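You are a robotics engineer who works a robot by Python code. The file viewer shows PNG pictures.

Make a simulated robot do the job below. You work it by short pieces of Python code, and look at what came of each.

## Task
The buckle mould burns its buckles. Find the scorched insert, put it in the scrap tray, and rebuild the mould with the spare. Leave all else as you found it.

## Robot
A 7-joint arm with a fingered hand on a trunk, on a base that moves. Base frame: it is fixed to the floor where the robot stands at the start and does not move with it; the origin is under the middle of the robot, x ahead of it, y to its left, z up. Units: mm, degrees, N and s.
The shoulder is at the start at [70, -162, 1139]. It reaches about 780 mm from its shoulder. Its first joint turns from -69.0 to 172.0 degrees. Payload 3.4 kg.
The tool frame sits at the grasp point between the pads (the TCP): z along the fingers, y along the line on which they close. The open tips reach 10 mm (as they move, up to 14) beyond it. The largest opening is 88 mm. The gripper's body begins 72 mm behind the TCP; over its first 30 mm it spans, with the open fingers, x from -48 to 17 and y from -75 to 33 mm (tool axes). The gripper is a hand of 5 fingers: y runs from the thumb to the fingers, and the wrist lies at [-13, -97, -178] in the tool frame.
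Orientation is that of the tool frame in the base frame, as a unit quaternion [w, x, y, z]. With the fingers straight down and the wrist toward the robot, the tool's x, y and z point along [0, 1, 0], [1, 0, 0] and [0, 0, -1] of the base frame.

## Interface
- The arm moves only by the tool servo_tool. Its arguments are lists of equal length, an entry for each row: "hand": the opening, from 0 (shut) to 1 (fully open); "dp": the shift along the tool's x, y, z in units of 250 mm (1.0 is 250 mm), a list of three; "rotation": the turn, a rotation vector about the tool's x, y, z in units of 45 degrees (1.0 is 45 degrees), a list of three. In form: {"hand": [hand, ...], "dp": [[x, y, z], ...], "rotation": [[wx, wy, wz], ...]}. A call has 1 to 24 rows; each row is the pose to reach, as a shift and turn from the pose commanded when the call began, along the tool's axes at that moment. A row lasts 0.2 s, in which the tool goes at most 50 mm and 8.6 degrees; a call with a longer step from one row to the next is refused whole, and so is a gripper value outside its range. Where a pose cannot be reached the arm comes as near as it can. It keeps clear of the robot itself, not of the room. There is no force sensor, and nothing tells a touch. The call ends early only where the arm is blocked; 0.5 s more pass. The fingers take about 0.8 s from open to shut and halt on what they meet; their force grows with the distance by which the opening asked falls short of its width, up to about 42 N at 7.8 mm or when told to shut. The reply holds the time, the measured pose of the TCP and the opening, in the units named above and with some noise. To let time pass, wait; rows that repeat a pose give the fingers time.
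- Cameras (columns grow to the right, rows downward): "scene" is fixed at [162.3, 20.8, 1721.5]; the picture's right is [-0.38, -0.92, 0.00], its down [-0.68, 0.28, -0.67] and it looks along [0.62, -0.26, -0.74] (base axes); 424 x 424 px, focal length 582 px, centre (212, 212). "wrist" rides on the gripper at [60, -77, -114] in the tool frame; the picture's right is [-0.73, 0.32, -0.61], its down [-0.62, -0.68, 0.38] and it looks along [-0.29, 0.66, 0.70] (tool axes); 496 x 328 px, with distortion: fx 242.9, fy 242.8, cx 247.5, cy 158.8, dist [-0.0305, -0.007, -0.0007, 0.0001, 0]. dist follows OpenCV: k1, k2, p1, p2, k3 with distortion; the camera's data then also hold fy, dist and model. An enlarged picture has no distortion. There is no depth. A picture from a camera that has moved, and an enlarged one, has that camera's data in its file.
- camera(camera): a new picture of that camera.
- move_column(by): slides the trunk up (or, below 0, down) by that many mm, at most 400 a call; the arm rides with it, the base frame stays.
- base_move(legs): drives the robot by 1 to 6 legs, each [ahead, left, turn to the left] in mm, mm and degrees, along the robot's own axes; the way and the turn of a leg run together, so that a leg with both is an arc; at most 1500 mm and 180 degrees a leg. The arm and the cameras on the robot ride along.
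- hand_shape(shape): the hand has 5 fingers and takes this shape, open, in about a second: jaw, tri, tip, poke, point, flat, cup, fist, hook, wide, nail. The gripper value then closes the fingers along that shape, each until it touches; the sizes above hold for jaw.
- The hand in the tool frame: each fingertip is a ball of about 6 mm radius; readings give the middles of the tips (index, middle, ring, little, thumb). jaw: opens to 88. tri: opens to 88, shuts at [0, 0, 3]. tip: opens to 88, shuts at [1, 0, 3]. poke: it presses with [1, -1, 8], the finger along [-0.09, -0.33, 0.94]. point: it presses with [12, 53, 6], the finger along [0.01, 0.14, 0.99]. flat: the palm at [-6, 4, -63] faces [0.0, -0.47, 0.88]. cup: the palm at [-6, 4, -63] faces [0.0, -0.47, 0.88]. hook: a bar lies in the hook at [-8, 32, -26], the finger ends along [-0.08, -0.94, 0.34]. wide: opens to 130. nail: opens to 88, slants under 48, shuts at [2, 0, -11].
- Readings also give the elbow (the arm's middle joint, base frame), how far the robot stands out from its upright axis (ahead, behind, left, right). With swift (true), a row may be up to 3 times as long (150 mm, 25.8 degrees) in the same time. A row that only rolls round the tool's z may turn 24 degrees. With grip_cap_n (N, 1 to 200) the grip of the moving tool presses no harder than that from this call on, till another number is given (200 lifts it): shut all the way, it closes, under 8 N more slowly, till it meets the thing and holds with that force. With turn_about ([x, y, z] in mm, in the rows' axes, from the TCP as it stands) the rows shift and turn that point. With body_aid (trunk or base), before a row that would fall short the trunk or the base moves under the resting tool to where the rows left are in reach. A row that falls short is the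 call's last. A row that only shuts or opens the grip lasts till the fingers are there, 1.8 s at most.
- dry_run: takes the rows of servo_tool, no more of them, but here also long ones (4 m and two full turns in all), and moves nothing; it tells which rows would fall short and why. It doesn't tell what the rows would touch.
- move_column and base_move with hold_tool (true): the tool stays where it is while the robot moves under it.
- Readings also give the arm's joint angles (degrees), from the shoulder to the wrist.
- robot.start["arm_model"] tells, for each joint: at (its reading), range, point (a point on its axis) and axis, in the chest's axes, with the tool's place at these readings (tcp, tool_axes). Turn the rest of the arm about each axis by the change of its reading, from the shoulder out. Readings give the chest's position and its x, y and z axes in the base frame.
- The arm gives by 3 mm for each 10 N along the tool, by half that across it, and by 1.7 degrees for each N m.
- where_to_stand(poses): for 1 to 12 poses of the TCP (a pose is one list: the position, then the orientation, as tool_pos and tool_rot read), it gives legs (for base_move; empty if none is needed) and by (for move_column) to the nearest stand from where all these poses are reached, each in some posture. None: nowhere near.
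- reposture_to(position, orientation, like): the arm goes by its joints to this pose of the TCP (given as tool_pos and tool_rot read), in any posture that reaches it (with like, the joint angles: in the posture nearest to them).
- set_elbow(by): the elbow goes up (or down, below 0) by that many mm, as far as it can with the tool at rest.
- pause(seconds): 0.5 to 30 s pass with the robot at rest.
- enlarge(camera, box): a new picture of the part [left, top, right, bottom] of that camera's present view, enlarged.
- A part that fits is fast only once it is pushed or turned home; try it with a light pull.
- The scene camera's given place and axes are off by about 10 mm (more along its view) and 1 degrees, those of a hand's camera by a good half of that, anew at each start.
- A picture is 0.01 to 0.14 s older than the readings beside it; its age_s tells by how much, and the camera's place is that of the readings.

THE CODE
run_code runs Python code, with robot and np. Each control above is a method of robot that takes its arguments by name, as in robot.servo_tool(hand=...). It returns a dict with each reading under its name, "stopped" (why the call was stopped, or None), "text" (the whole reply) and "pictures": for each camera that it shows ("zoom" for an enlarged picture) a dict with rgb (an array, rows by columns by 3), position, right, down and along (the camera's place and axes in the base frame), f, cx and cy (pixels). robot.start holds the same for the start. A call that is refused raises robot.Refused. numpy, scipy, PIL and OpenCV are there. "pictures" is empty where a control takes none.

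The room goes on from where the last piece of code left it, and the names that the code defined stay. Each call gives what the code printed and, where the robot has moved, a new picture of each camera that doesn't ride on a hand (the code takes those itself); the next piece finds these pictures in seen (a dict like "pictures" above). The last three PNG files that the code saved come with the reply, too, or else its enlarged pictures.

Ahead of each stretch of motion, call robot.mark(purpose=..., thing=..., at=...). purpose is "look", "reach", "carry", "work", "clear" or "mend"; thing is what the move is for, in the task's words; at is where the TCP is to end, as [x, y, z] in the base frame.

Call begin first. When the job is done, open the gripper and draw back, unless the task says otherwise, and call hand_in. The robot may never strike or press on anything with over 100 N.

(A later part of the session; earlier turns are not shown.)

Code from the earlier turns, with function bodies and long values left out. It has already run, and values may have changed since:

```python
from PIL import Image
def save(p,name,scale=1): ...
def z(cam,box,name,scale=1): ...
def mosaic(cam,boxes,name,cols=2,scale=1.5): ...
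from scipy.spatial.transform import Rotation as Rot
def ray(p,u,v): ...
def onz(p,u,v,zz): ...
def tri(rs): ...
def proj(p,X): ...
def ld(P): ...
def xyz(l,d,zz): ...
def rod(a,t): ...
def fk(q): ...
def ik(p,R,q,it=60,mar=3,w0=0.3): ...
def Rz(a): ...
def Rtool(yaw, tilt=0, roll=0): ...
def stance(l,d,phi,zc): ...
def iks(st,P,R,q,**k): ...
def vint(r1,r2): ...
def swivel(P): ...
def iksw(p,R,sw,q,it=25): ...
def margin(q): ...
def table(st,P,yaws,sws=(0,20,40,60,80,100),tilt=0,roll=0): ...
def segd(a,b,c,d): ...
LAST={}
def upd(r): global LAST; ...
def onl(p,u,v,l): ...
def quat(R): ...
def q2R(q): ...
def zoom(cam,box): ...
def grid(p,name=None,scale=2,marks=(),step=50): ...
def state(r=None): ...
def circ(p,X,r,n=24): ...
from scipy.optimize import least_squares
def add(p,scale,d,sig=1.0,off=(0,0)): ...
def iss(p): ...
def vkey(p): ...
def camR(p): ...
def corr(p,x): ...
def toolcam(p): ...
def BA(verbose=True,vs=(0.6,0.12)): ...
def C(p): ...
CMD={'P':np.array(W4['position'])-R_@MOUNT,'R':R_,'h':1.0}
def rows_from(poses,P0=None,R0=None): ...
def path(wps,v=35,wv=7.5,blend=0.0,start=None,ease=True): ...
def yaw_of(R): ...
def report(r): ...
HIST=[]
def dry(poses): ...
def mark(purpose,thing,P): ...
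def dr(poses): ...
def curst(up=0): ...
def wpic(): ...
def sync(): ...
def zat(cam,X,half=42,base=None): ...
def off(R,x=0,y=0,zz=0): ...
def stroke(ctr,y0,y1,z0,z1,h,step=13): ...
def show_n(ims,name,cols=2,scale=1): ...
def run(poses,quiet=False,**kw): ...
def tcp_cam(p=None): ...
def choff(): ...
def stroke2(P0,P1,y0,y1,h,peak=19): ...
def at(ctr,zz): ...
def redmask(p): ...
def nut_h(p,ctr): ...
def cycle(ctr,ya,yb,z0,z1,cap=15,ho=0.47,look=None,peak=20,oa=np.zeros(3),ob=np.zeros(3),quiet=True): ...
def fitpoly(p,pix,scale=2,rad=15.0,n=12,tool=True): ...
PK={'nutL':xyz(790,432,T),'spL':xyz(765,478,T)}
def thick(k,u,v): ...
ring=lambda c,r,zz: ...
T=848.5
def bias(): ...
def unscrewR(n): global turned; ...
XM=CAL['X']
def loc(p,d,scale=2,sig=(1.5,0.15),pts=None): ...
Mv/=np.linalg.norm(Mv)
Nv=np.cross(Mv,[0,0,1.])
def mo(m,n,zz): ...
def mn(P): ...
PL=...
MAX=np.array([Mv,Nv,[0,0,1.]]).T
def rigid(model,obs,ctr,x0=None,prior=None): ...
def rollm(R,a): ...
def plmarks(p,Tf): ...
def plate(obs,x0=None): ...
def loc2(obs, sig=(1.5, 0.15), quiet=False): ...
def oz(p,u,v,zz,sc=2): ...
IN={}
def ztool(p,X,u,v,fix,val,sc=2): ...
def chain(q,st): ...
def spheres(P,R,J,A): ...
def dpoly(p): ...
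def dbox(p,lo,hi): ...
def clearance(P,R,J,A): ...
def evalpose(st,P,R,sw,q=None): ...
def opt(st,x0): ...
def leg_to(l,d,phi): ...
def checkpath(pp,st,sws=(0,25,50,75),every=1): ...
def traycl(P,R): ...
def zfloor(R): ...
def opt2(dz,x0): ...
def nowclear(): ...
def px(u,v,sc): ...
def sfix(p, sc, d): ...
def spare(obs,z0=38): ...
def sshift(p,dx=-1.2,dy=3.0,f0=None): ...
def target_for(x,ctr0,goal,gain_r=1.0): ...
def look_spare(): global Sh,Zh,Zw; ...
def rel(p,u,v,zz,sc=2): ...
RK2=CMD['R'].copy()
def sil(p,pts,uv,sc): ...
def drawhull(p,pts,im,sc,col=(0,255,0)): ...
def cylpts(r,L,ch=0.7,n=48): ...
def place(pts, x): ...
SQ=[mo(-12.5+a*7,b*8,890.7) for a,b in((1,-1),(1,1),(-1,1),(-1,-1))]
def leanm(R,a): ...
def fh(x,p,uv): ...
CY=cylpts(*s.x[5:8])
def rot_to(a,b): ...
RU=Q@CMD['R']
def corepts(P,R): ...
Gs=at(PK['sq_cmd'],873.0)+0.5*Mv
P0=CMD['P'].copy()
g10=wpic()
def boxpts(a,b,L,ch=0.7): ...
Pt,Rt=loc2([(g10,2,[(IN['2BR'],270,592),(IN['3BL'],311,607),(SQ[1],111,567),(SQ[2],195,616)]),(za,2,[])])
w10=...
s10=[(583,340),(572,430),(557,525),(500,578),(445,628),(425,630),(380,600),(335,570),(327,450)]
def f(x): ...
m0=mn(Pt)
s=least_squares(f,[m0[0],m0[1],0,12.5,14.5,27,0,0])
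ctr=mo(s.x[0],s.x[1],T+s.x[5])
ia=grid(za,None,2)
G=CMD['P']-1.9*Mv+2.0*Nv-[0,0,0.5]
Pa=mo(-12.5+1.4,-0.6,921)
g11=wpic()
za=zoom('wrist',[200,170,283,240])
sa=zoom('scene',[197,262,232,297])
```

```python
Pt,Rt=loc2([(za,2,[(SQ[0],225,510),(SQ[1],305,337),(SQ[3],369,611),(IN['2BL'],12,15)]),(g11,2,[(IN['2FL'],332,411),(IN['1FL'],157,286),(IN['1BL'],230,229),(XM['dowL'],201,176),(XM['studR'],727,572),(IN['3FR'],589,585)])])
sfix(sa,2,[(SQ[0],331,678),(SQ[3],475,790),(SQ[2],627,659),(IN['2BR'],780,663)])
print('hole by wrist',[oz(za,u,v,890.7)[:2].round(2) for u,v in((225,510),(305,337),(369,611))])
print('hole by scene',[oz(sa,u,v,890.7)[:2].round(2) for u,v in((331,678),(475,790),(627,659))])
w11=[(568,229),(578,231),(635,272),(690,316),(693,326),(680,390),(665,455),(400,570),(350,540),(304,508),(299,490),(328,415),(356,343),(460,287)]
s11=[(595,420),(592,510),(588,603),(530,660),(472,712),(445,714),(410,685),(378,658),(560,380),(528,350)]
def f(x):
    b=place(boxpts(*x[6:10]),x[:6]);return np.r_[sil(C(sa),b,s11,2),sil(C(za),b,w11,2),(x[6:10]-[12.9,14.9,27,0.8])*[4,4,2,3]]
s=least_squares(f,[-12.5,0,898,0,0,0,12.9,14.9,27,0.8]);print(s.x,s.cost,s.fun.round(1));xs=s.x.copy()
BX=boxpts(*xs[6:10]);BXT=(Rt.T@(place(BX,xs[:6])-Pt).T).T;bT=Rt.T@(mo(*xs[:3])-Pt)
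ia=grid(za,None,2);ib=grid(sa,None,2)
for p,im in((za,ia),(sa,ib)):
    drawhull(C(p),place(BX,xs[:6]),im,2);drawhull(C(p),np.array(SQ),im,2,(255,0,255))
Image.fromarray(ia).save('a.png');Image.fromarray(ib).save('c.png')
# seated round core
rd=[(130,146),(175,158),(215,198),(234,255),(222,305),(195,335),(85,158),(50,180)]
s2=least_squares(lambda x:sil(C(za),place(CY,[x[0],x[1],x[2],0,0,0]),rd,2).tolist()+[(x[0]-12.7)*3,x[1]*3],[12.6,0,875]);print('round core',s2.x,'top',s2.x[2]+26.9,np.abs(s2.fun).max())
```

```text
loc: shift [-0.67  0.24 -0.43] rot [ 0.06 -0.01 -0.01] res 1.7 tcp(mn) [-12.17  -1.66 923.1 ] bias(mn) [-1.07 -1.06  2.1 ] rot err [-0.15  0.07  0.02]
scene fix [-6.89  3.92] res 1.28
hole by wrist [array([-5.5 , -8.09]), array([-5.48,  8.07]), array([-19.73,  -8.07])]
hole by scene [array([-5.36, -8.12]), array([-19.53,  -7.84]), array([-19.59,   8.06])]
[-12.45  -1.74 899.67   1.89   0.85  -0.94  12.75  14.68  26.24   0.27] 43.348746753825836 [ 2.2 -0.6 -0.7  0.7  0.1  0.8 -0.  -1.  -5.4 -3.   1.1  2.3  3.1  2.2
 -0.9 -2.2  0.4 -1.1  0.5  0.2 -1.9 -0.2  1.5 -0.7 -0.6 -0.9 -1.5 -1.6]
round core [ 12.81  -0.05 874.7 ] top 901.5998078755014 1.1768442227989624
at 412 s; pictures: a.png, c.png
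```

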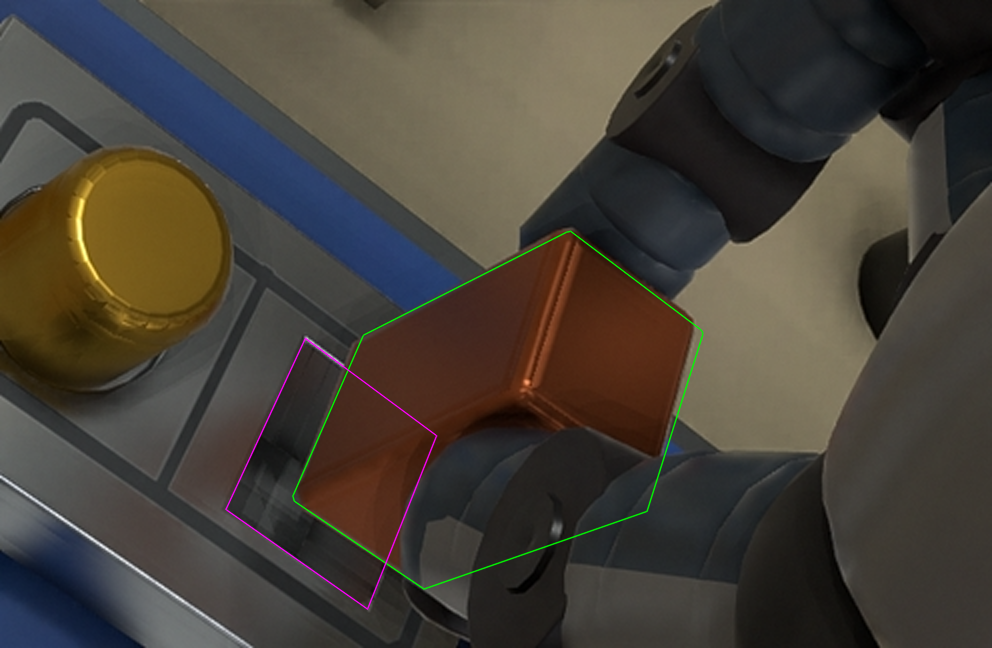

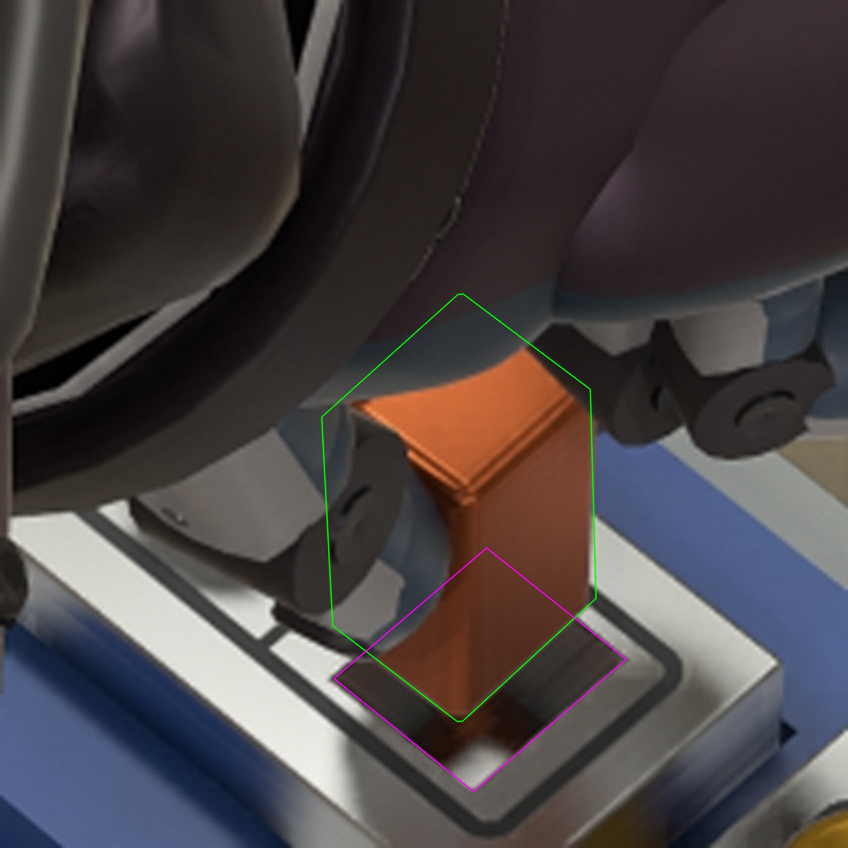

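```python
s11=[(595,420),(592,510),(588,603),(530,660),(472,712),(445,714),(410,685),(378,658)]
s=least_squares(f,[-12.5,0,898,0,0,0,12.9,14.9,27,0.8]);print(s.x,s.cost,s.fun.round(1));xs=s.x.copy()
BX=boxpts(*xs[6:10]);BXT=(Rt.T@(place(BX,xs[:6])-Pt).T).T;bT=Rt.T@(mo(*xs[:3])-Pt)
ia=grid(za,None,2);ib=grid(sa,None,2)
for p,im in((za,ia),(sa,ib)):
    drawhull(C(p),place(BX,xs[:6]),im,2);drawhull(C(p),np.array(SQ),im,2,(255,0,255))
Image.fromarray(ia).save('a.png');Image.fromarray(ib).save('c.png');print(bT)
```

```text
[-12.46  -1.93 898.95  -1.2    0.56  -2.01  12.89  14.86  27.07   1.05] 3.4916625413755527 [-0.4 -0.  -0.1  0.4  0.1  1.2  0.1 -1.2  0.2  0.1  0.6 -0.4 -0.9 -0.1
  0.8 -0.7  0.5  0.3 -0.2 -0.3  0.5 -0.4 -0.1 -0.2  0.1  0.8]
[-0.32 -1.18 24.12]
at 412 s; pictures: a.png, c.png
```

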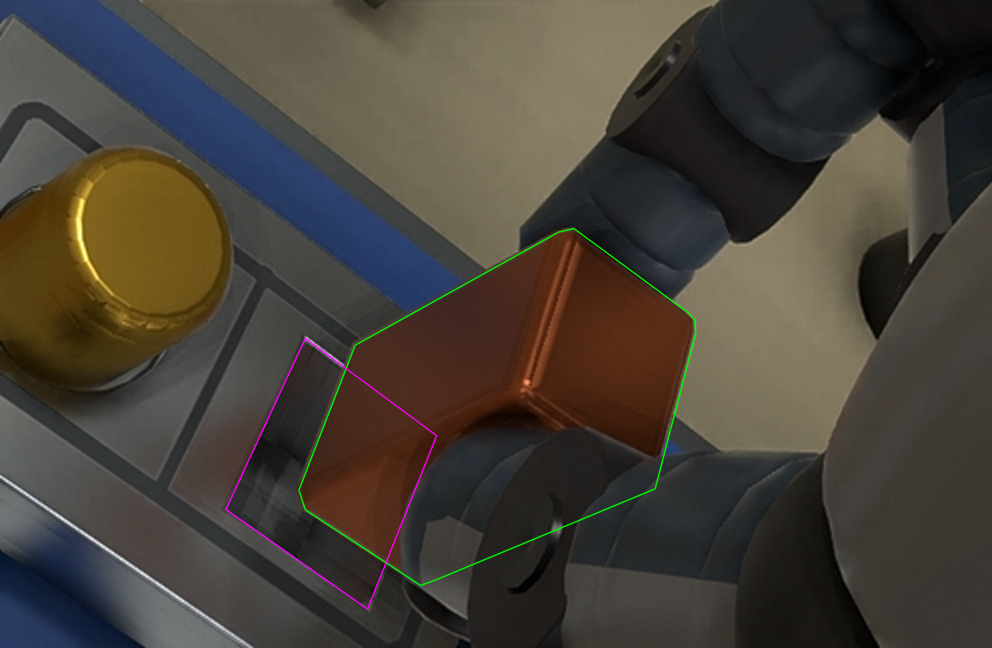

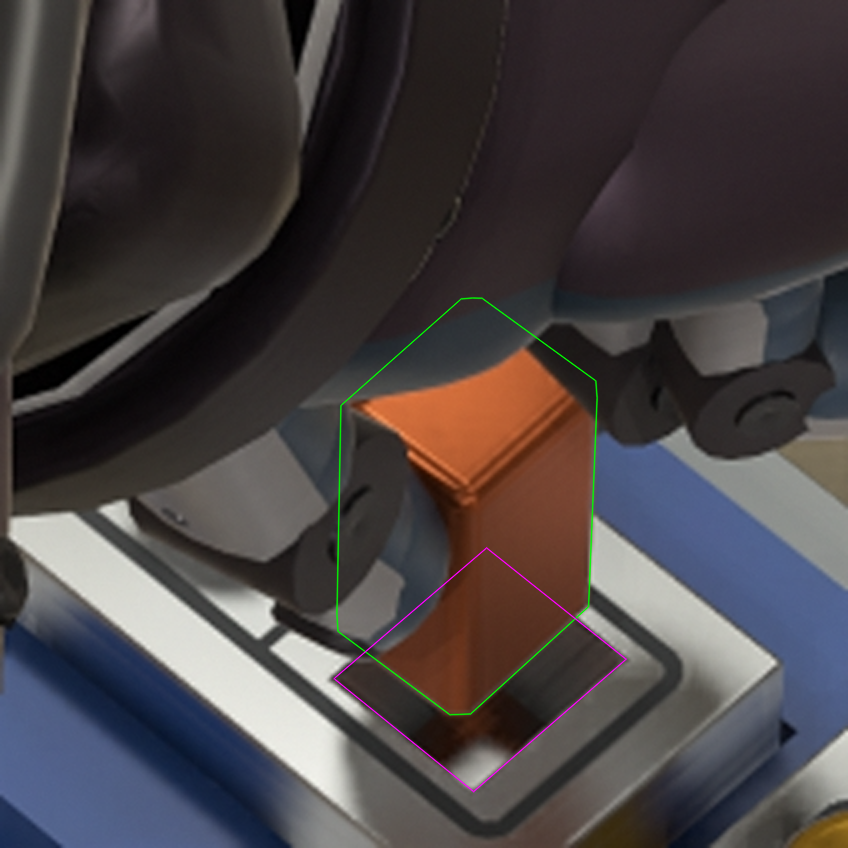

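```python
Q=(MAX@Rot.from_rotvec([-1.1,0.5,-1.7],degrees=True).as_matrix()@MAX.T).T
RS=Q@CMD['R'];RSt=Q@Rt
P1=CMD['P']+(mo(-12.55,-0.2,892.6)-RSt@bT-Pt)
print(mn(P1)-mn(CMD['P']))
mark('carry','square core',P1)
run(path([(P1+[0,0,2.5],RS,0),(P1,RS,0,2)],v=3))
g12=wpic();za=zoom('wrist',[200,170,283,240]);sa=zoom('scene',[197,262,232,297])
grid(za,'a.png',2);grid(sa,'c.png',2);grid(g12,'b.png',2)
```

```text
[-0.31  1.27 -6.35]
t 413.1 tcp [545.32 459.35 916.8 ] err [-0.3  -3.24  2.15] rot err [0.2  0.01 0.05] yaw -2.4 gap 11.4 q [ -4.  12. -20.  93. -21. -58.  54.] elbow [ 371.  155. 1136.] chest z 1443.6
at 413 s; pictures: scene, a.png, c.png, b.png
```

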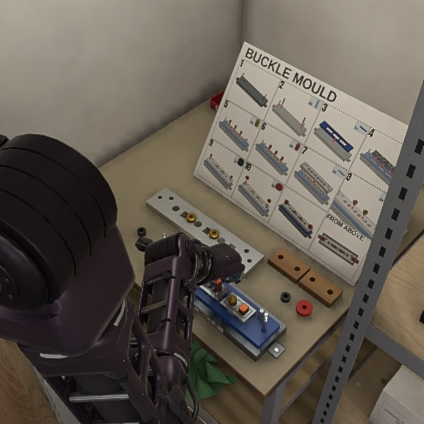

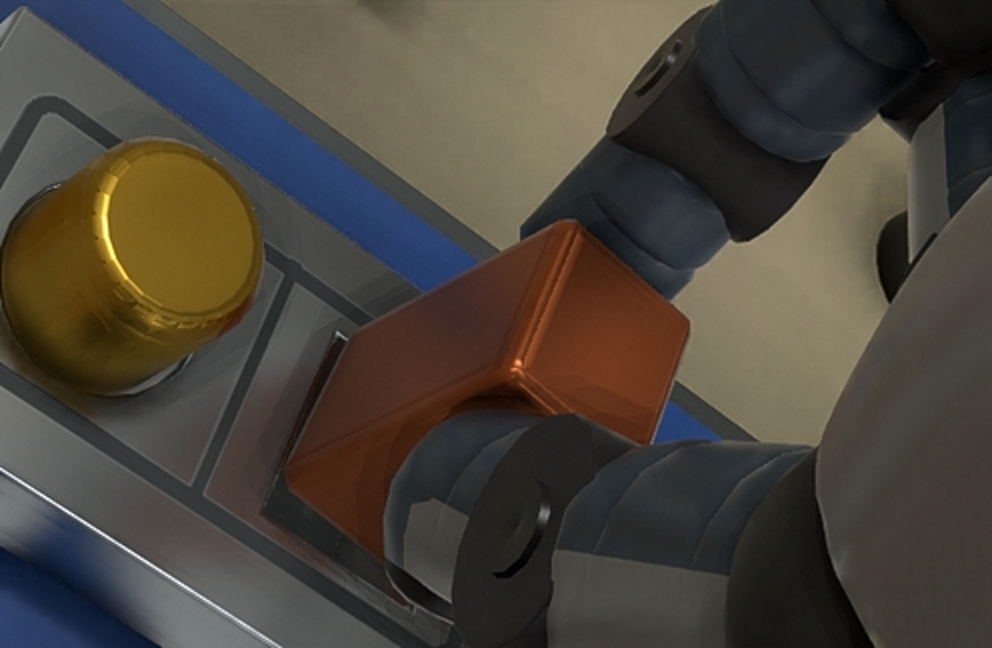

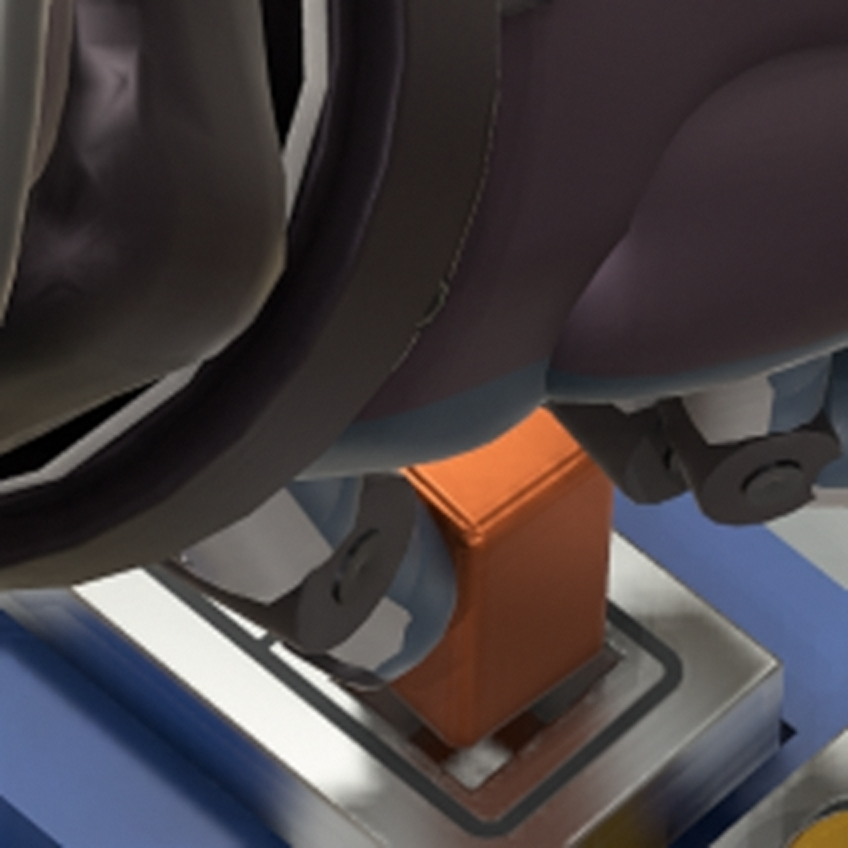

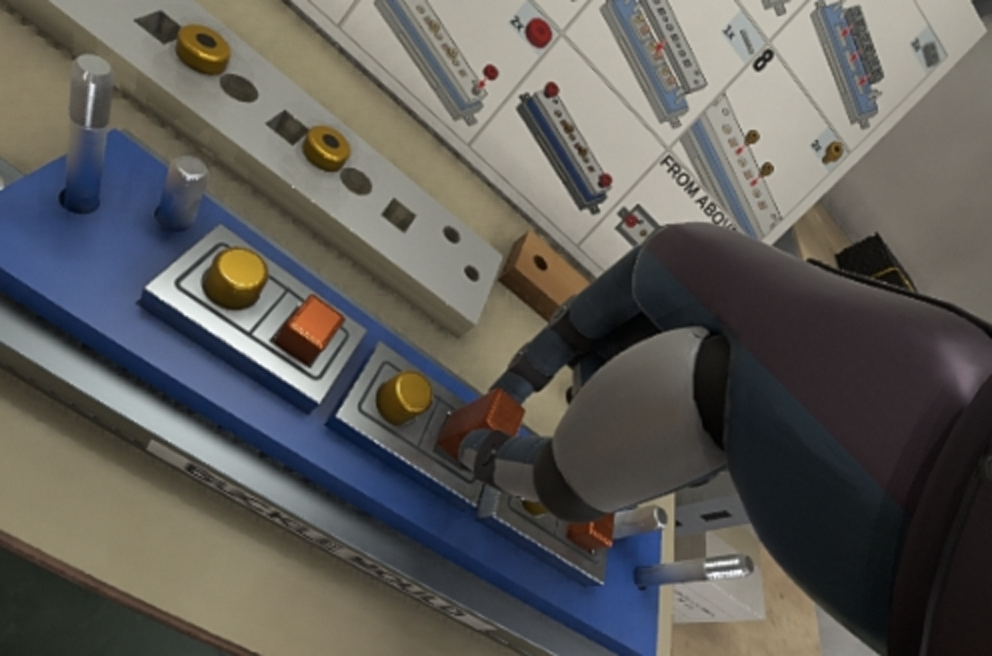

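```python
Pt,Rt=loc2([(za,2,[(SQ[0],262,513),(SQ[1],337,331),(SQ[3],411,612),(IN['2BL'],22,8)]),(g12,2,[(IN['2FL'],336,412),(IN['1FL'],145,285),(IN['1BL'],220,225),(XM['dowL'],189,166),(XM['studR'],745,566),(IN['3FR'],603,585)])])
sfix(sa,2,[(SQ[3],475,790),(SQ[2],627,659),(IN['2BR'],780,663)])
w11=[(560,219),(575,220),(630,268),(686,318),(690,330),(672,385),(652,440),(384,560),(335,525),(290,488),(286,468),(320,400),(352,335),(455,277)]
s11=[(613,490),(609,570),(604,645),(540,695),(468,746),(448,747),(420,718),(392,688)]
s=least_squares(f,[-12.5,0,893,0,0,0,12.9,14.9,27,0.8]);print(s.x,s.cost,s.fun.round(1));xs=s.x.copy()
BX=boxpts(*xs[6:10]);bT=Rt.T@(mo(*xs[:3])-Pt)
ia=grid(za,None,2);ib=grid(sa,None,2)
for p,im in((za,ia),(sa,ib)):
    drawhull(C(p),place(BX,xs[:6]),im,2);drawhull(C(p),np.array(SQ),im,2,(255,0,255))
Image.fromarray(ia).save('a.png');Image.fromarray(ib).save('c.png');print(bT,LAST['fingertips'])
```

```text
loc: shift [-0.6   0.85  0.92] rot [ 0.09  0.04 -0.06] res 1.9 tcp(mn) [-12.84   0.26 915.91] bias(mn) [-1.43 -0.41  1.26] rot err [ 0.09 -0.07  0.12]
scene fix [-6.47  3.94] res 0.78
[-11.8    0.3  892.13  -0.92  -0.42   5.03  12.94  14.92  26.61   0.98] 2.955264576140508 [-0.1  0.3  0.2 -0.1 -0.1  1.3  0.6 -0.4  0.1 -0.2 -0.  -0.2 -0.   0.
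 -0.  -1.5  0.2 -0.1 -0.3 -0.   0.4 -0.1  0.1  0.1 -0.8  0.5]
[ 0.85 -1.23 23.75] [[-0.2, 11.4, 3.1], [-7.0, -2.1, -48.8], [-20.9, -4.1, -54.9], [-31.0, -4.4, -58.7], [1.6, -11.4, 2.7]]
at 413 s; pictures: a.png, c.png
```

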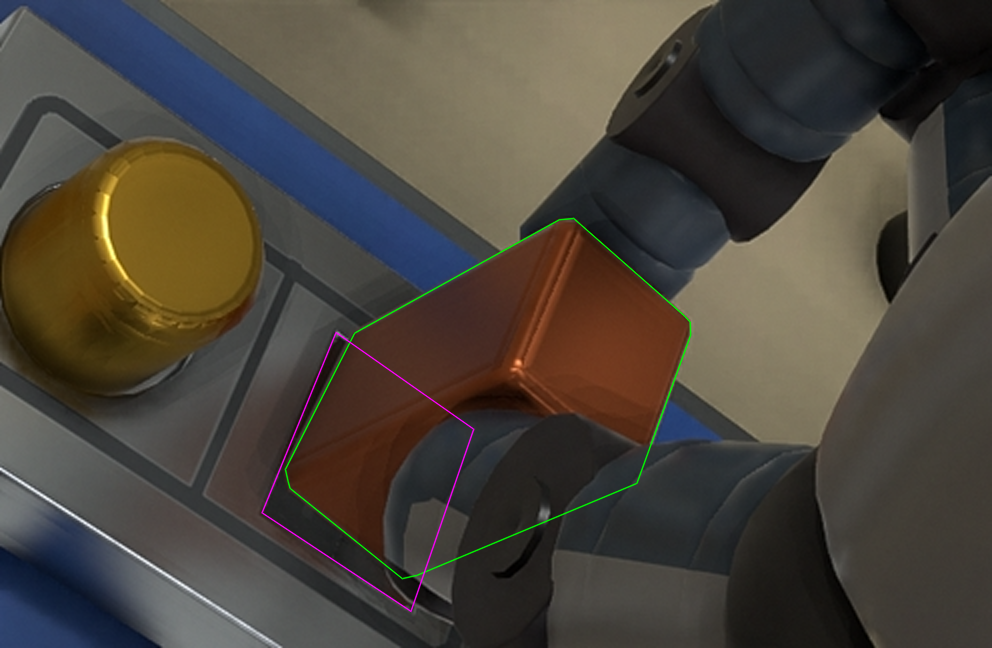

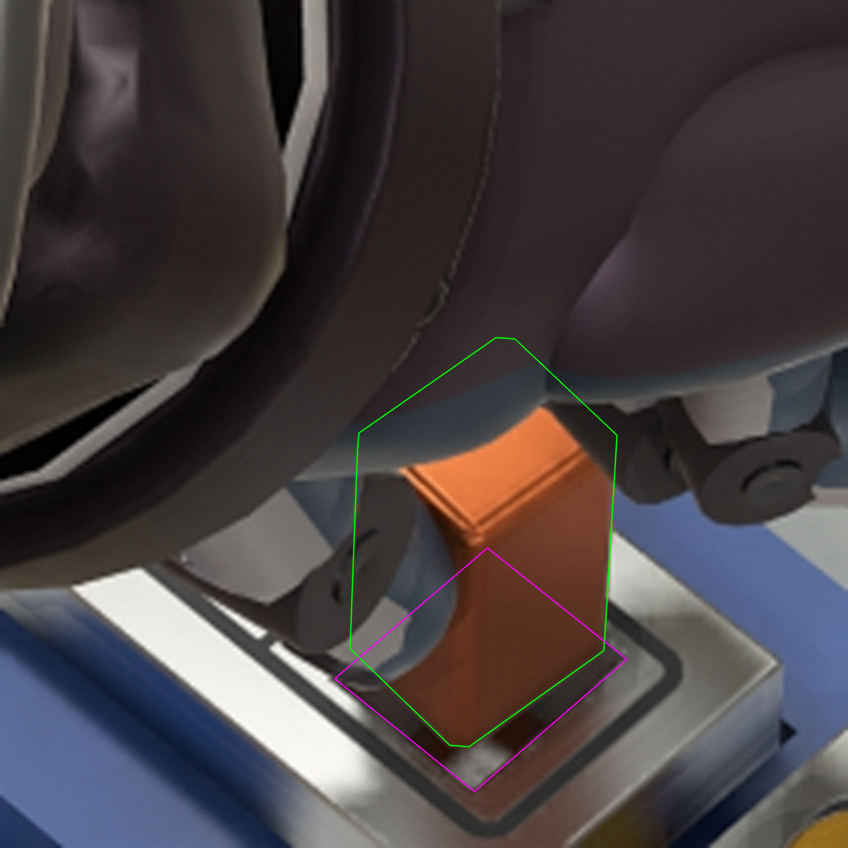

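```python
Q=(MAX@Rot.from_rotvec([-0.5,-0.2,5.0],degrees=True).as_matrix()@MAX.T).T
RS=Q@CMD['R'];RSt=Q@Rt
P1=CMD['P']+(mo(-12.55,0,892.0)-RSt@bT-Pt)
print(mn(P1)-mn(CMD['P']))
mark('carry','square core',P1)
run(path([(P1,RS,0)],v=3,wv=4))
g12=wpic();za=zoom('wrist',[200,170,283,240]);sa=zoom('scene',[197,262,232,297])
grid(za,'a.png',2);grid(sa,'c.png',2);grid(g12,'b.png',2);print(LAST['fingertips'])
```

```text
[-0.67 -0.43 -0.13]
t 413.9 tcp [544.91 460.81 915.8 ] err [-0.05 -1.35  1.28] rot err [-0.06  0.27 -0.28] yaw 2.2 gap 10.0 q [ -4.  15. -21.  94. -18. -55.  51.] elbow [ 362.  157. 1140.] chest z 1443.6
[[-0.2, 11.4, 3.1], [-7.0, -2.1, -48.8], [-20.9, -4.1, -54.9], [-31.0, -4.4, -58.7], [1.1, -12.1, 2.1]]
at 414 s; pictures: scene, a.png, c.png, b.png
```

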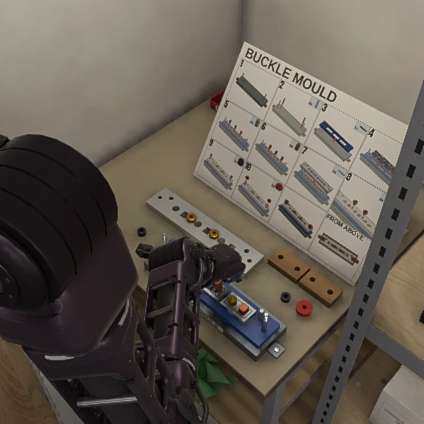

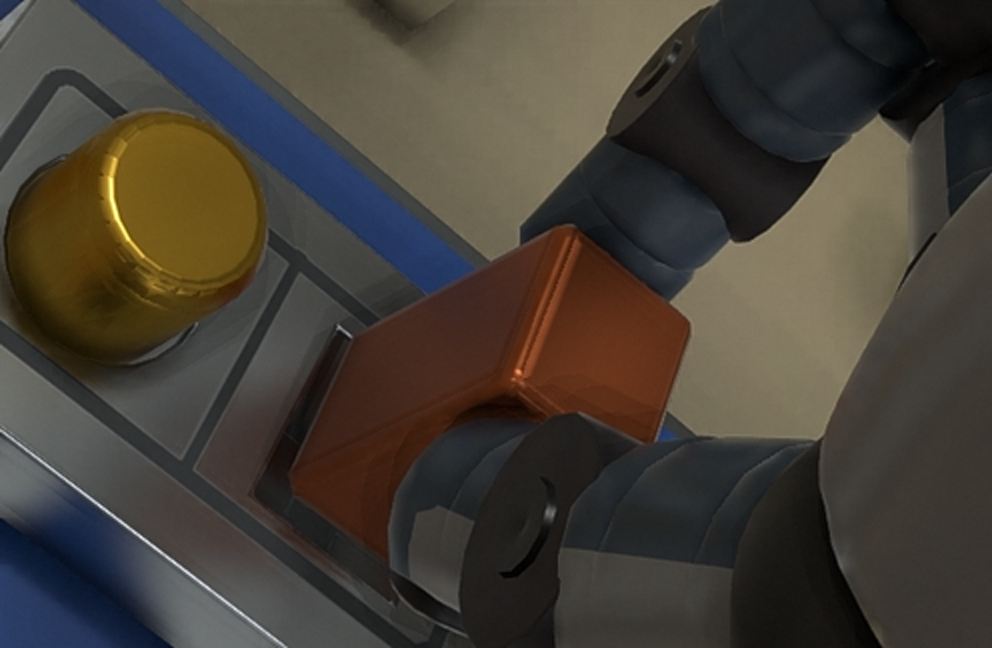

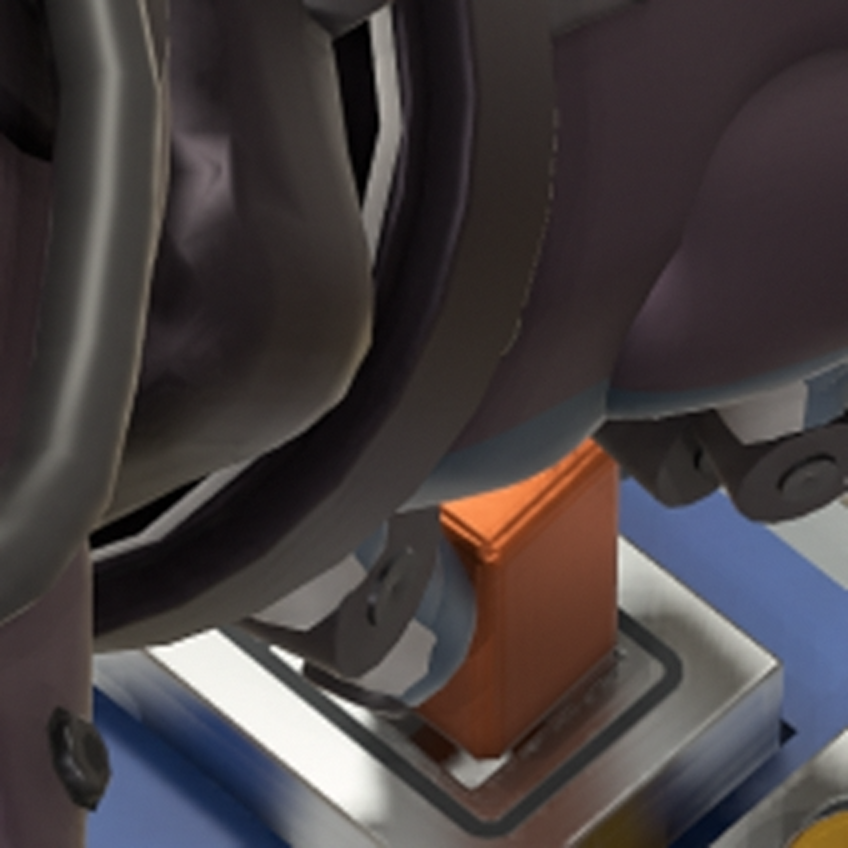

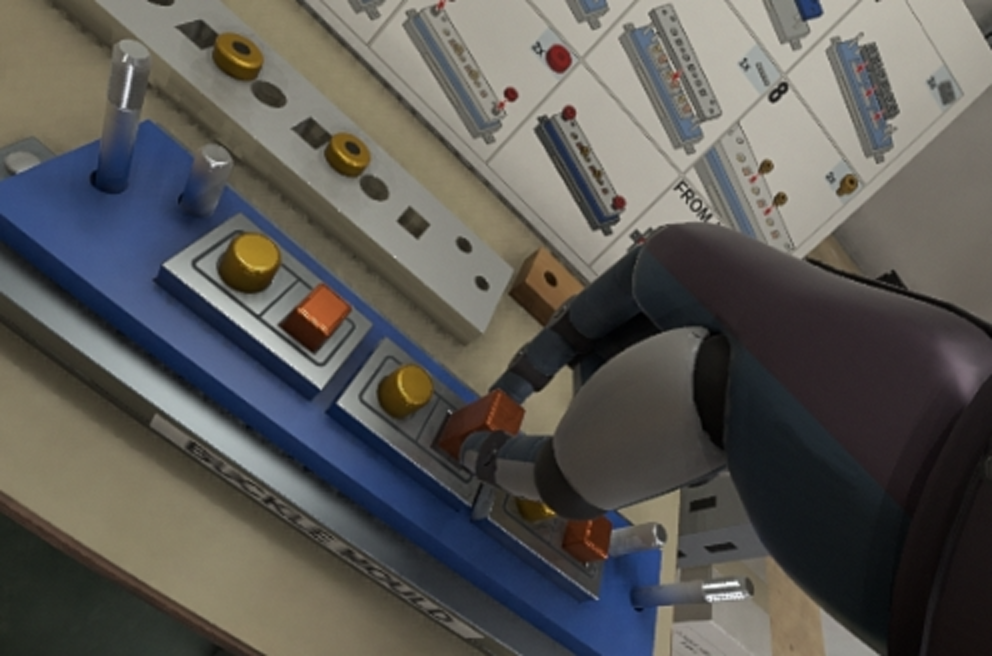

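```python
Pt,Rt=loc2([(za,2,[(SQ[0],249,494),(SQ[1],339,324),(SQ[3],393,605)]),(g12,2,[(IN['2FL'],335,403),(IN['1FL'],162,266),(IN['1BL'],242,212),(XM['dowL'],215,154),(XM['studR'],746,588),(IN['3FR'],595,598)])])
sfix(sa,2,[(SQ[3],475,790),(SQ[2],627,659),(IN['2BR'],780,663)])
w11=[(562,225),(576,226),(630,270),(686,319),(690,331),(673,385),(656,440),(386,562),(338,530),(294,496),(290,476),(322,408),(354,339),(457,282)]
s11=[(619,485),(618,570),(617,648),(555,706),(498,756),(477,758),(450,736),(420,711)]
s=least_squares(f,[-12.5,0,893,0,0,0,12.9,14.9,27,0.8]);print(s.x,s.cost,s.fun.round(1));xs=s.x.copy()
BX=boxpts(*xs[6:10]);bT=Rt.T@(mo(*xs[:3])-Pt)
ia=grid(za,None,2);ib=grid(sa,None,2)
for p,im in((za,ia),(sa,ib)):
    drawhull(C(p),place(BX,xs[:6]),im,2);drawhull(C(p),np.array(SQ),im,2,(255,0,255))
Image.fromarray(ia).save('a.png');Image.fromarray(ib).save('c.png');print(bT,LAST['fingertips'])
```

```text
loc: shift [-0.3  -0.4   0.78] rot [-0.02 -0.04 -0.04] res 1.5 tcp(mn) [-13.37  -0.43 916.45] bias(mn) [-1.29 -0.68  1.93] rot err [-0.16  0.05 -0.13]
scene fix [-6.47  3.94] res 0.78
[-13.09   0.51 891.74   0.72   0.08  -1.73  12.8   14.82  26.98   0.98] 3.6118356918296106 [-0.1  0.1  0.3  0.3 -0.8 -0.  -0.6 -1.5  0.1  0.2  0.3 -0.5 -0.1 -0.2
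  0.4 -0.2  1.3  0.8  0.1 -0.1  0.1 -0.4 -0.4 -0.3 -0.   0.5]
[ 0.08 -0.66 24.73] [[-0.2, 11.4, 3.1], [-7.0, -2.1, -48.8], [-20.9, -4.1, -54.9], [-31.0, -4.4, -58.7], [1.1, -12.1, 2.1]]
at 414 s; pictures: a.png, c.png
```

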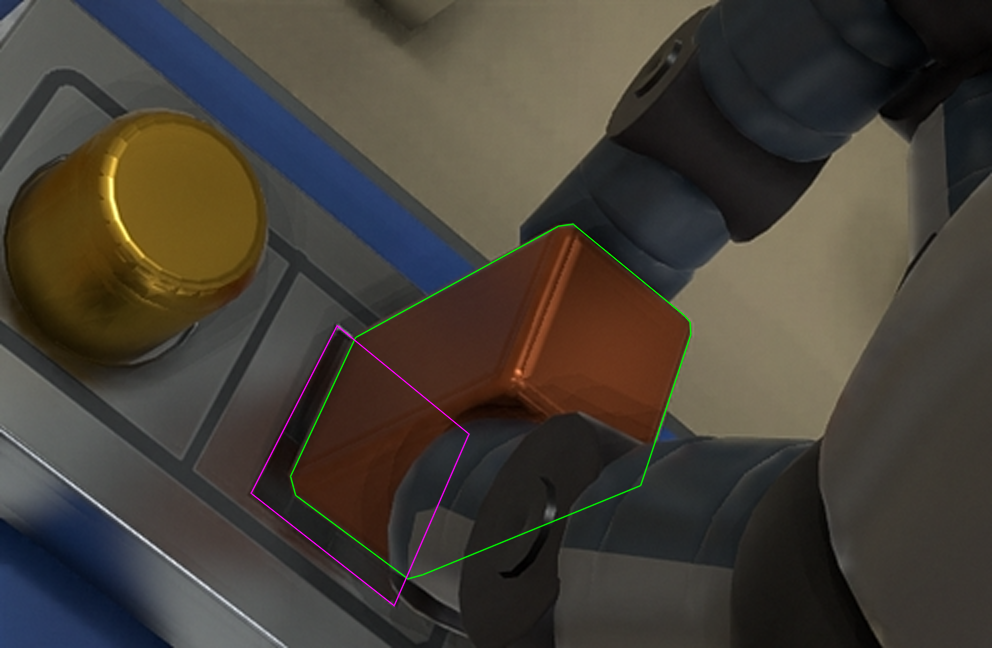

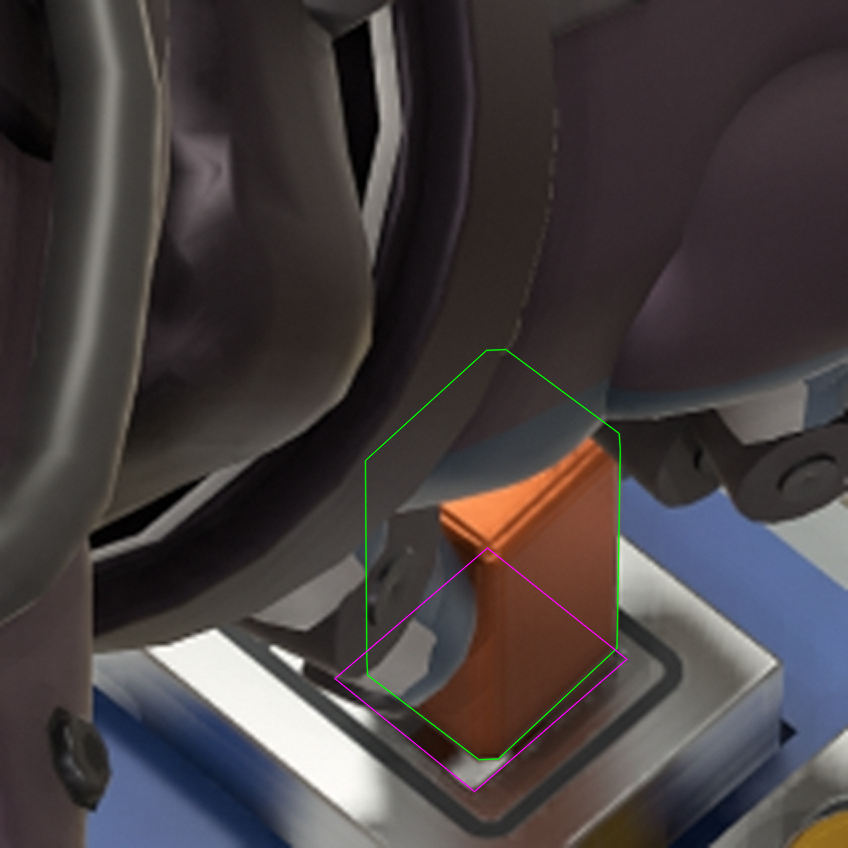

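```python
Q=(MAX@Rot.from_rotvec([0,0,-1.3],degrees=True).as_matrix()@MAX.T).T
RS=Q@CMD['R'];P1=CMD['P']+0.55*Mv-0.45*Nv;P2=P1-[0,0,4.5]
mark('carry','square core',P2)
run([(P1,RS,0),(P1-[0,0,0.4],RS,0),(P1-[0,0,1.5],RS,0),(P1-[0,0,3],RS,0),(P2,RS,0)])
g12=wpic();za=zoom('wrist',[200,170,283,240]);sa=zoom('scene',[197,262,232,297])
grid(za,'a.png',2);grid(sa,'c.png',2);print(LAST['fingertips'])
```

```text
t 415.0 tcp [545.54 460.1  912.4 ] err [ 0.03 -1.61  2.38] rot err [-0.15  0.16  0.21] yaw 1.4 gap 9.7 q [ -4.  14. -21.  93. -19. -54.  52.] elbow [ 366.  153. 1139.] chest z 1443.6
[[-0.2, 11.4, 3.1], [-7.0, -2.1, -48.8], [-20.9, -4.1, -54.9], [-31.0, -4.4, -58.7], [1.1, -12.1, 2.1]]
at 415 s; pictures: scene, a.png, c.png
```

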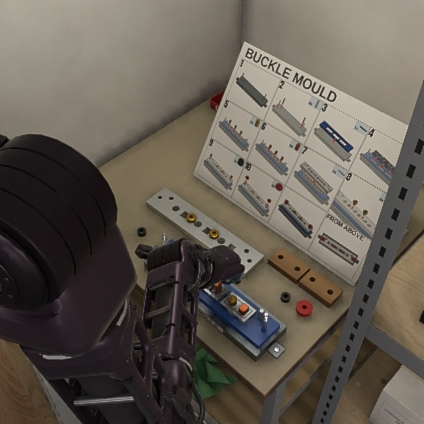

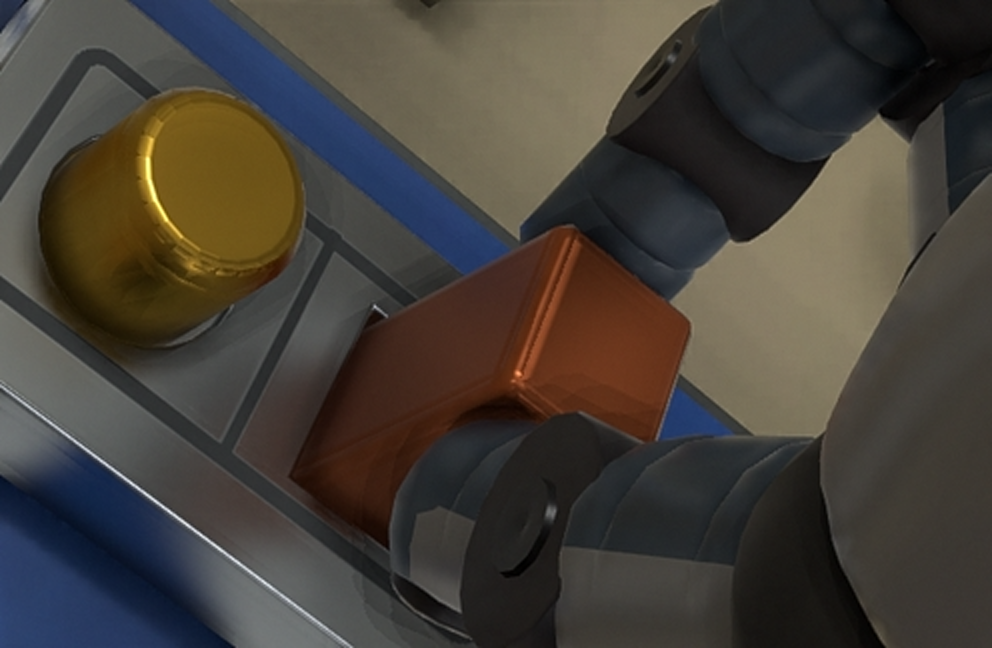

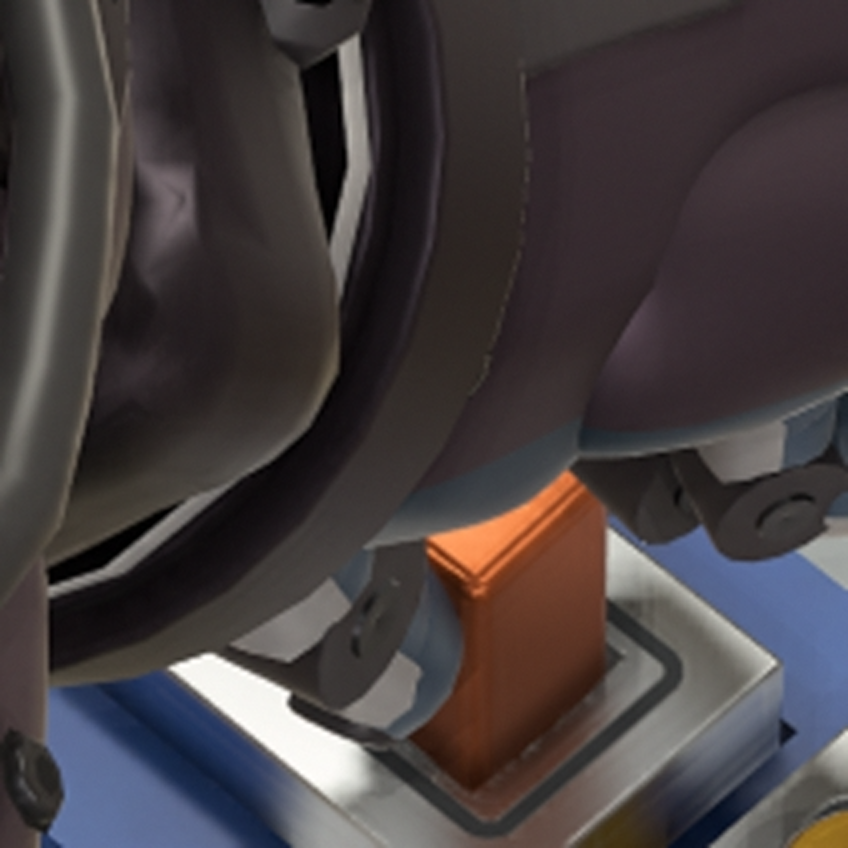

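```python
P2=CMD['P']+0.15*Nv-[0,0,9.5]
mark('carry','square core',P2)
run(path([(P2,RS,0)],v=3.5),quiet=True)
zb=zoom('wrist',[200,170,283,240]);report(LAST)
mark('clear','square core',P2+[0,0,45])
run([(P2,RS,0.3)],quiet=True)
zc=zoom('wrist',[200,170,283,240])
show_n([zb,zc],'a.png',2,1)
print({k:np.round(v,1) for k,v in PL.items()})
```

```text
t 416.1 tcp [545.81 459.24 903.  ] err [ 0.3  -2.63  2.48] rot err [-0.15  0.16  0.21] yaw 1.4 gap 9.4 q [ -4.  13. -21.  90. -20. -52.  53.] elbow [ 367.  154. 1137.] chest z 1443.6
{'rh1': array([ 763.3, -174.1,  906.7]), 's1FL': array([ 743.9, -173.6,  906.7]), 's1FR': array([ 731. , -179. ,  906.7]), 'bu1': array([ 723.3, -190.9,  915.9]), 'bu2': array([ 666.1, -214.6,  915.9]), 's2FL': array([ 686.3, -197.6,  906.7]), 's2BL': array([ 692.6, -212.4,  906.7]), 's3FL': array([ 629.1, -221.5,  906.7]), 's3FR': array([ 616.1, -226.9,  906.7]), 's3BL': array([ 635.1, -236.2,  906.7]), 's3BR': array([ 622.3, -241.6,  906.7]), 'plFL': array([ 807.3, -125.5,  906.7]), 'plFR': array([ 559.8, -228.6,  906.7]), 'plBR': array([ 581.2, -280.5,  906.7]), 'dowL': array([ 794.2, -176.4,  906.7]), 'dowR': array([ 605.6, -255.2,  906.7]), 's1BL': array([ 750. , -188.4,  906.7]), 's1BR': array([ 737.1, -193.7,  906.7]), 'hR': array([ 583. , -249.5,  906.7]), 'hL': array([ 806.5, -156.2,  906.7]), 'plBL': array([ 828.9, -177.1,  906.7]), 's2FR': array([ 673.4, -203. ,  906.7]), 's2BR': array([ 679.6, -217.7,  906.7]), 'rh2': array([ 706.1, -198.1,  906.7]), 'rh3': array([ 648.8, -222. ,  906.7])}
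at 417 s; pictures: scene, a.png
```

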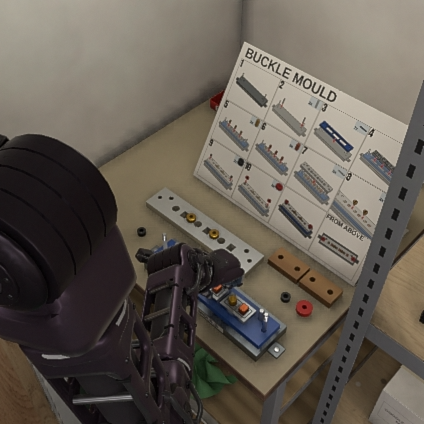

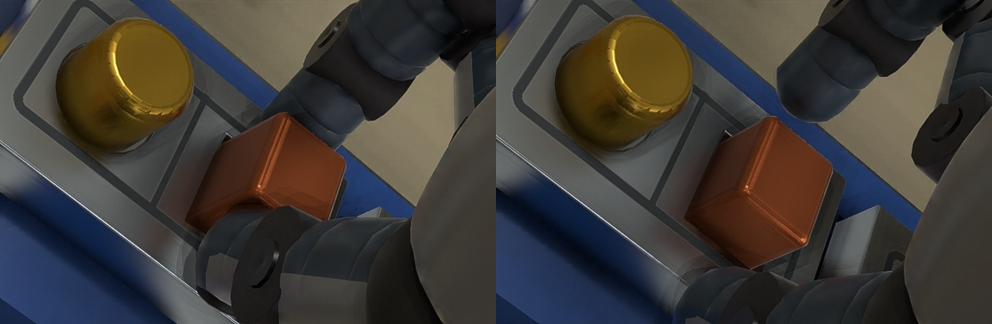

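```python
grid(zc,'a.png',2)
for c,r in HIST:
    if r.get('shape')=='tri' and r['finger_gap']>44 and r['t']>150 and r['t']<330:
        ft=r['fingertips'];print(r['t'],'cmd',mn(c['P']).round(1),'h',round(c['h'],2),'tcp',mn(np.array(r['tool_pos'])).round(1),'gap',r['finger_gap'],ft[0],ft[1],ft[4],'chest',round(r['chest position'][2]))
```

```text
261.1 cmd [  0.2  -0.  935. ] h 0.8 tcp [ -1.5  -0.8 936.4] gap 70.4 [7.2, 41.0, 3.0] [-7.3, 41.3, 3.1] [-0.1, -41.9, 2.8] chest 1408
262.3 cmd [  1.6   0.2 903.4] h 0.76 tcp [  1.7  -0.8 903.9] gap 68.4 [7.2, 39.0, 3.5] [-6.8, 39.1, 2.8] [0.1, -42.0, 2.8] chest 1409
280.0 cmd [124.3  99.3 864.2] h 0.76 tcp [124.2  98.1 863.5] gap 68.0 [6.9, 40.1, 3.6] [-7.8, 39.4, 2.8] [0.3, -40.2, 2.5] chest 1408
at 417 s; pictures: a.png
```

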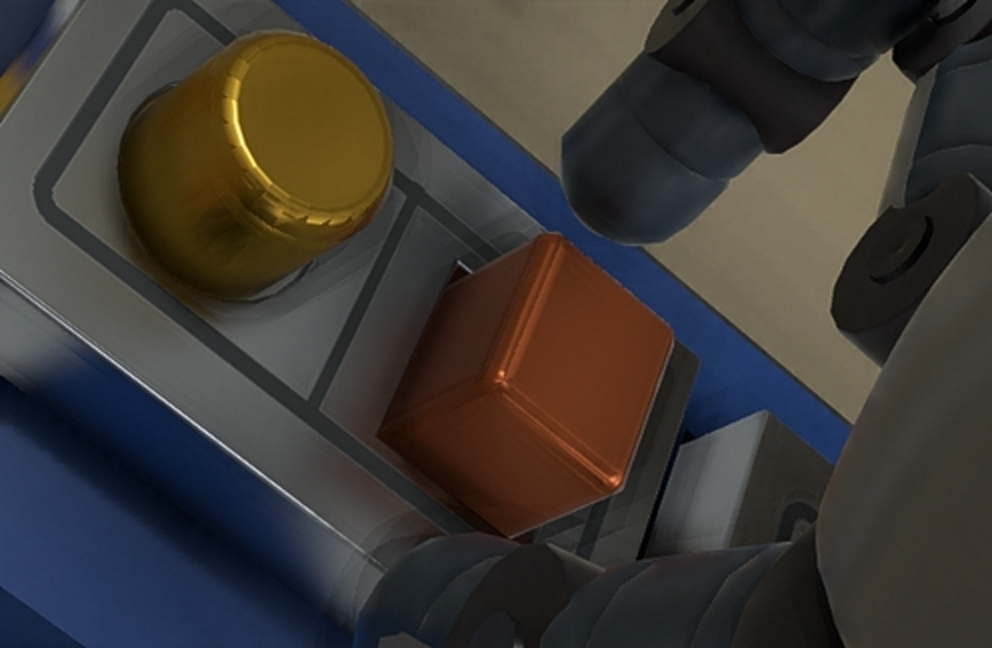

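```python
Pt,Rt=loc2([(zc,2,[(SQ[0],376,436),(SQ[1],459,261),(IN['2BR'],699,358),(IN['3BL'],766,409)])])
uv=[(545,233),(560,235),(615,278),(670,322),(675,335),(650,415),(625,488),(570,515),(500,262)]
s2=least_squares(lambda x:sil(C(zc),place(BX,[x[0],x[1],x[2],0,0,x[3]]),uv,2).tolist()+[(x[0]+12.5)*3,x[1]*3,x[3]],[-12.5,0,875,0]);print('square core',s2.x,'top',s2.x[2]+27,np.abs(s2.fun).max())
for c,r in HIST:
    if 260<r['t']<282:
        ft=r['fingertips'];print(r['t'],'cmd',mn(c['P']).round(1),'h',round(c['h'],2),'tcp',mn(np.array(r['tool_pos'])).round(1),'gap',r['finger_gap'],ft[0],ft[1],ft[4],'yaw %.1f'%np.degrees(np.arctan2((MAX.T@c['R'][:,0])[1],(MAX.T@c['R'][:,0])[0])),'xz %.1f'%np.degrees(c['R'][2,0]))
```

```text
loc: shift [-0.88  0.68 -1.48] rot [-0.03 -0.06  0.04] res 2.1 tcp(mn) [-13.06  -0.43 900.9 ] bias(mn) [-1.53 -0.38  0.38] rot err [-0.03  0.25  0.24]
square core [-12.65   0.01 874.8   -0.14] top 901.8005276121843 1.4769116690107182
261.1 cmd [  0.2  -0.  935. ] h 0.8 tcp [ -1.5  -0.8 936.4] gap 70.4 [7.2, 41.0, 3.0] [-7.3, 41.3, 3.1] [-0.1, -41.9, 2.8] yaw 0.0 xz -0.0
262.3 cmd [  1.6   0.2 903.4] h 0.76 tcp [  1.7  -0.8 903.9] gap 68.4 [7.2, 39.0, 3.5] [-6.8, 39.1, 2.8] [0.1, -42.0, 2.8] yaw 0.0 xz -0.0
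263.8 cmd [  1.6   0.2 903.4] h 0.0 tcp [  1.3  -0.8 904.1] gap 38.2 [7.8, 30.2, 3.6] [-7.1, 30.4, 3.0] [-0.1, -32.4, 3.1] yaw 0.0 xz 0.0
265.5 cmd [  1.6   0.2 918.4] h 0.0 tcp [  1.5   0.9 918.9] gap 37.4 [6.8, 30.1, 3.1] [-7.5, 30.2, 3.2] [-0.1, -32.4, 3.1] yaw 0.0 xz -0.0
267.3 cmd [  1.6   0.2 953.4] h 0.0 tcp [  3.    0.8 948.4] gap 36.5 [8.0, 30.6, 2.8] [-6.9, 29.9, 3.7] [1.6, -32.0, 3.3] yaw 0.0 xz -0.0
268.8 cmd [  2.5   0.2 946.9] h 0.0 tcp [  3.   -0.7 946.2] gap 33.1 [9.7, 29.2, 4.0] [-11.4, 29.6, 2.6] [-0.3, -31.2, 3.7] yaw 0.0 xz 4.5
270.4 cmd [  1.9   1.  939.9] h 0.0 tcp [  0.9   1.9 940.5] gap 42.6 [9.2, 29.0, 3.0] [-7.2, 30.0, 2.7] [0.4, -31.5, 2.8] yaw 0.0 xz 7.0
272.1 cmd [  1.2   0.4 946.9] h 0.0 tcp [  0.7   0.3 948.5] gap 41.8 [9.5, 29.3, 3.4] [-7.0, 29.1, 3.6] [0.2, -33.1, 3.4] yaw 0.0 xz 10.4
273.6 cmd [  1.2   0.4 959.9] h 0.0 tcp [  1.4   1.3 960. ] gap 42.1 [8.0, 28.6, 3.3] [-8.0, 28.9, 4.1] [2.2, -32.7, 3.5] yaw 0.0 xz 9.8
277.0 cmd [124.3  99.3 872. ] h 0.0 tcp [125.2 100.5 872.2] gap 35.2 [5.7, 27.9, 3.3] [-8.0, 28.9, 4.1] [-3.6, -32.7, 2.3] yaw 0.0 xz 9.8
278.2 cmd [124.3  99.3 866. ] h 0.0 tcp [123.5 100.2 865.9] gap 35.2 [5.7, 27.9, 3.3] [-8.0, 28.9, 4.1] [-1.6, -32.9, 2.6] yaw 0.0 xz 9.8
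278.6 cmd [124.3  99.3 864.2] h 0.0 tcp [123.5 100.2 865.7] gap 35.4 [5.7, 27.9, 3.3] [-8.0, 28.9, 4.1] [-1.6, -32.9, 2.6] yaw 0.0 xz 9.8
280.0 cmd [124.3  99.3 864.2] h 0.76 tcp [124.2  98.1 863.5] gap 68.0 [6.9, 40.1, 3.6] [-7.8, 39.4, 2.8] [0.3, -40.2, 2.5] yaw 0.0 xz 9.8
at 417 s; pictures: none, as the robot has not moved
```

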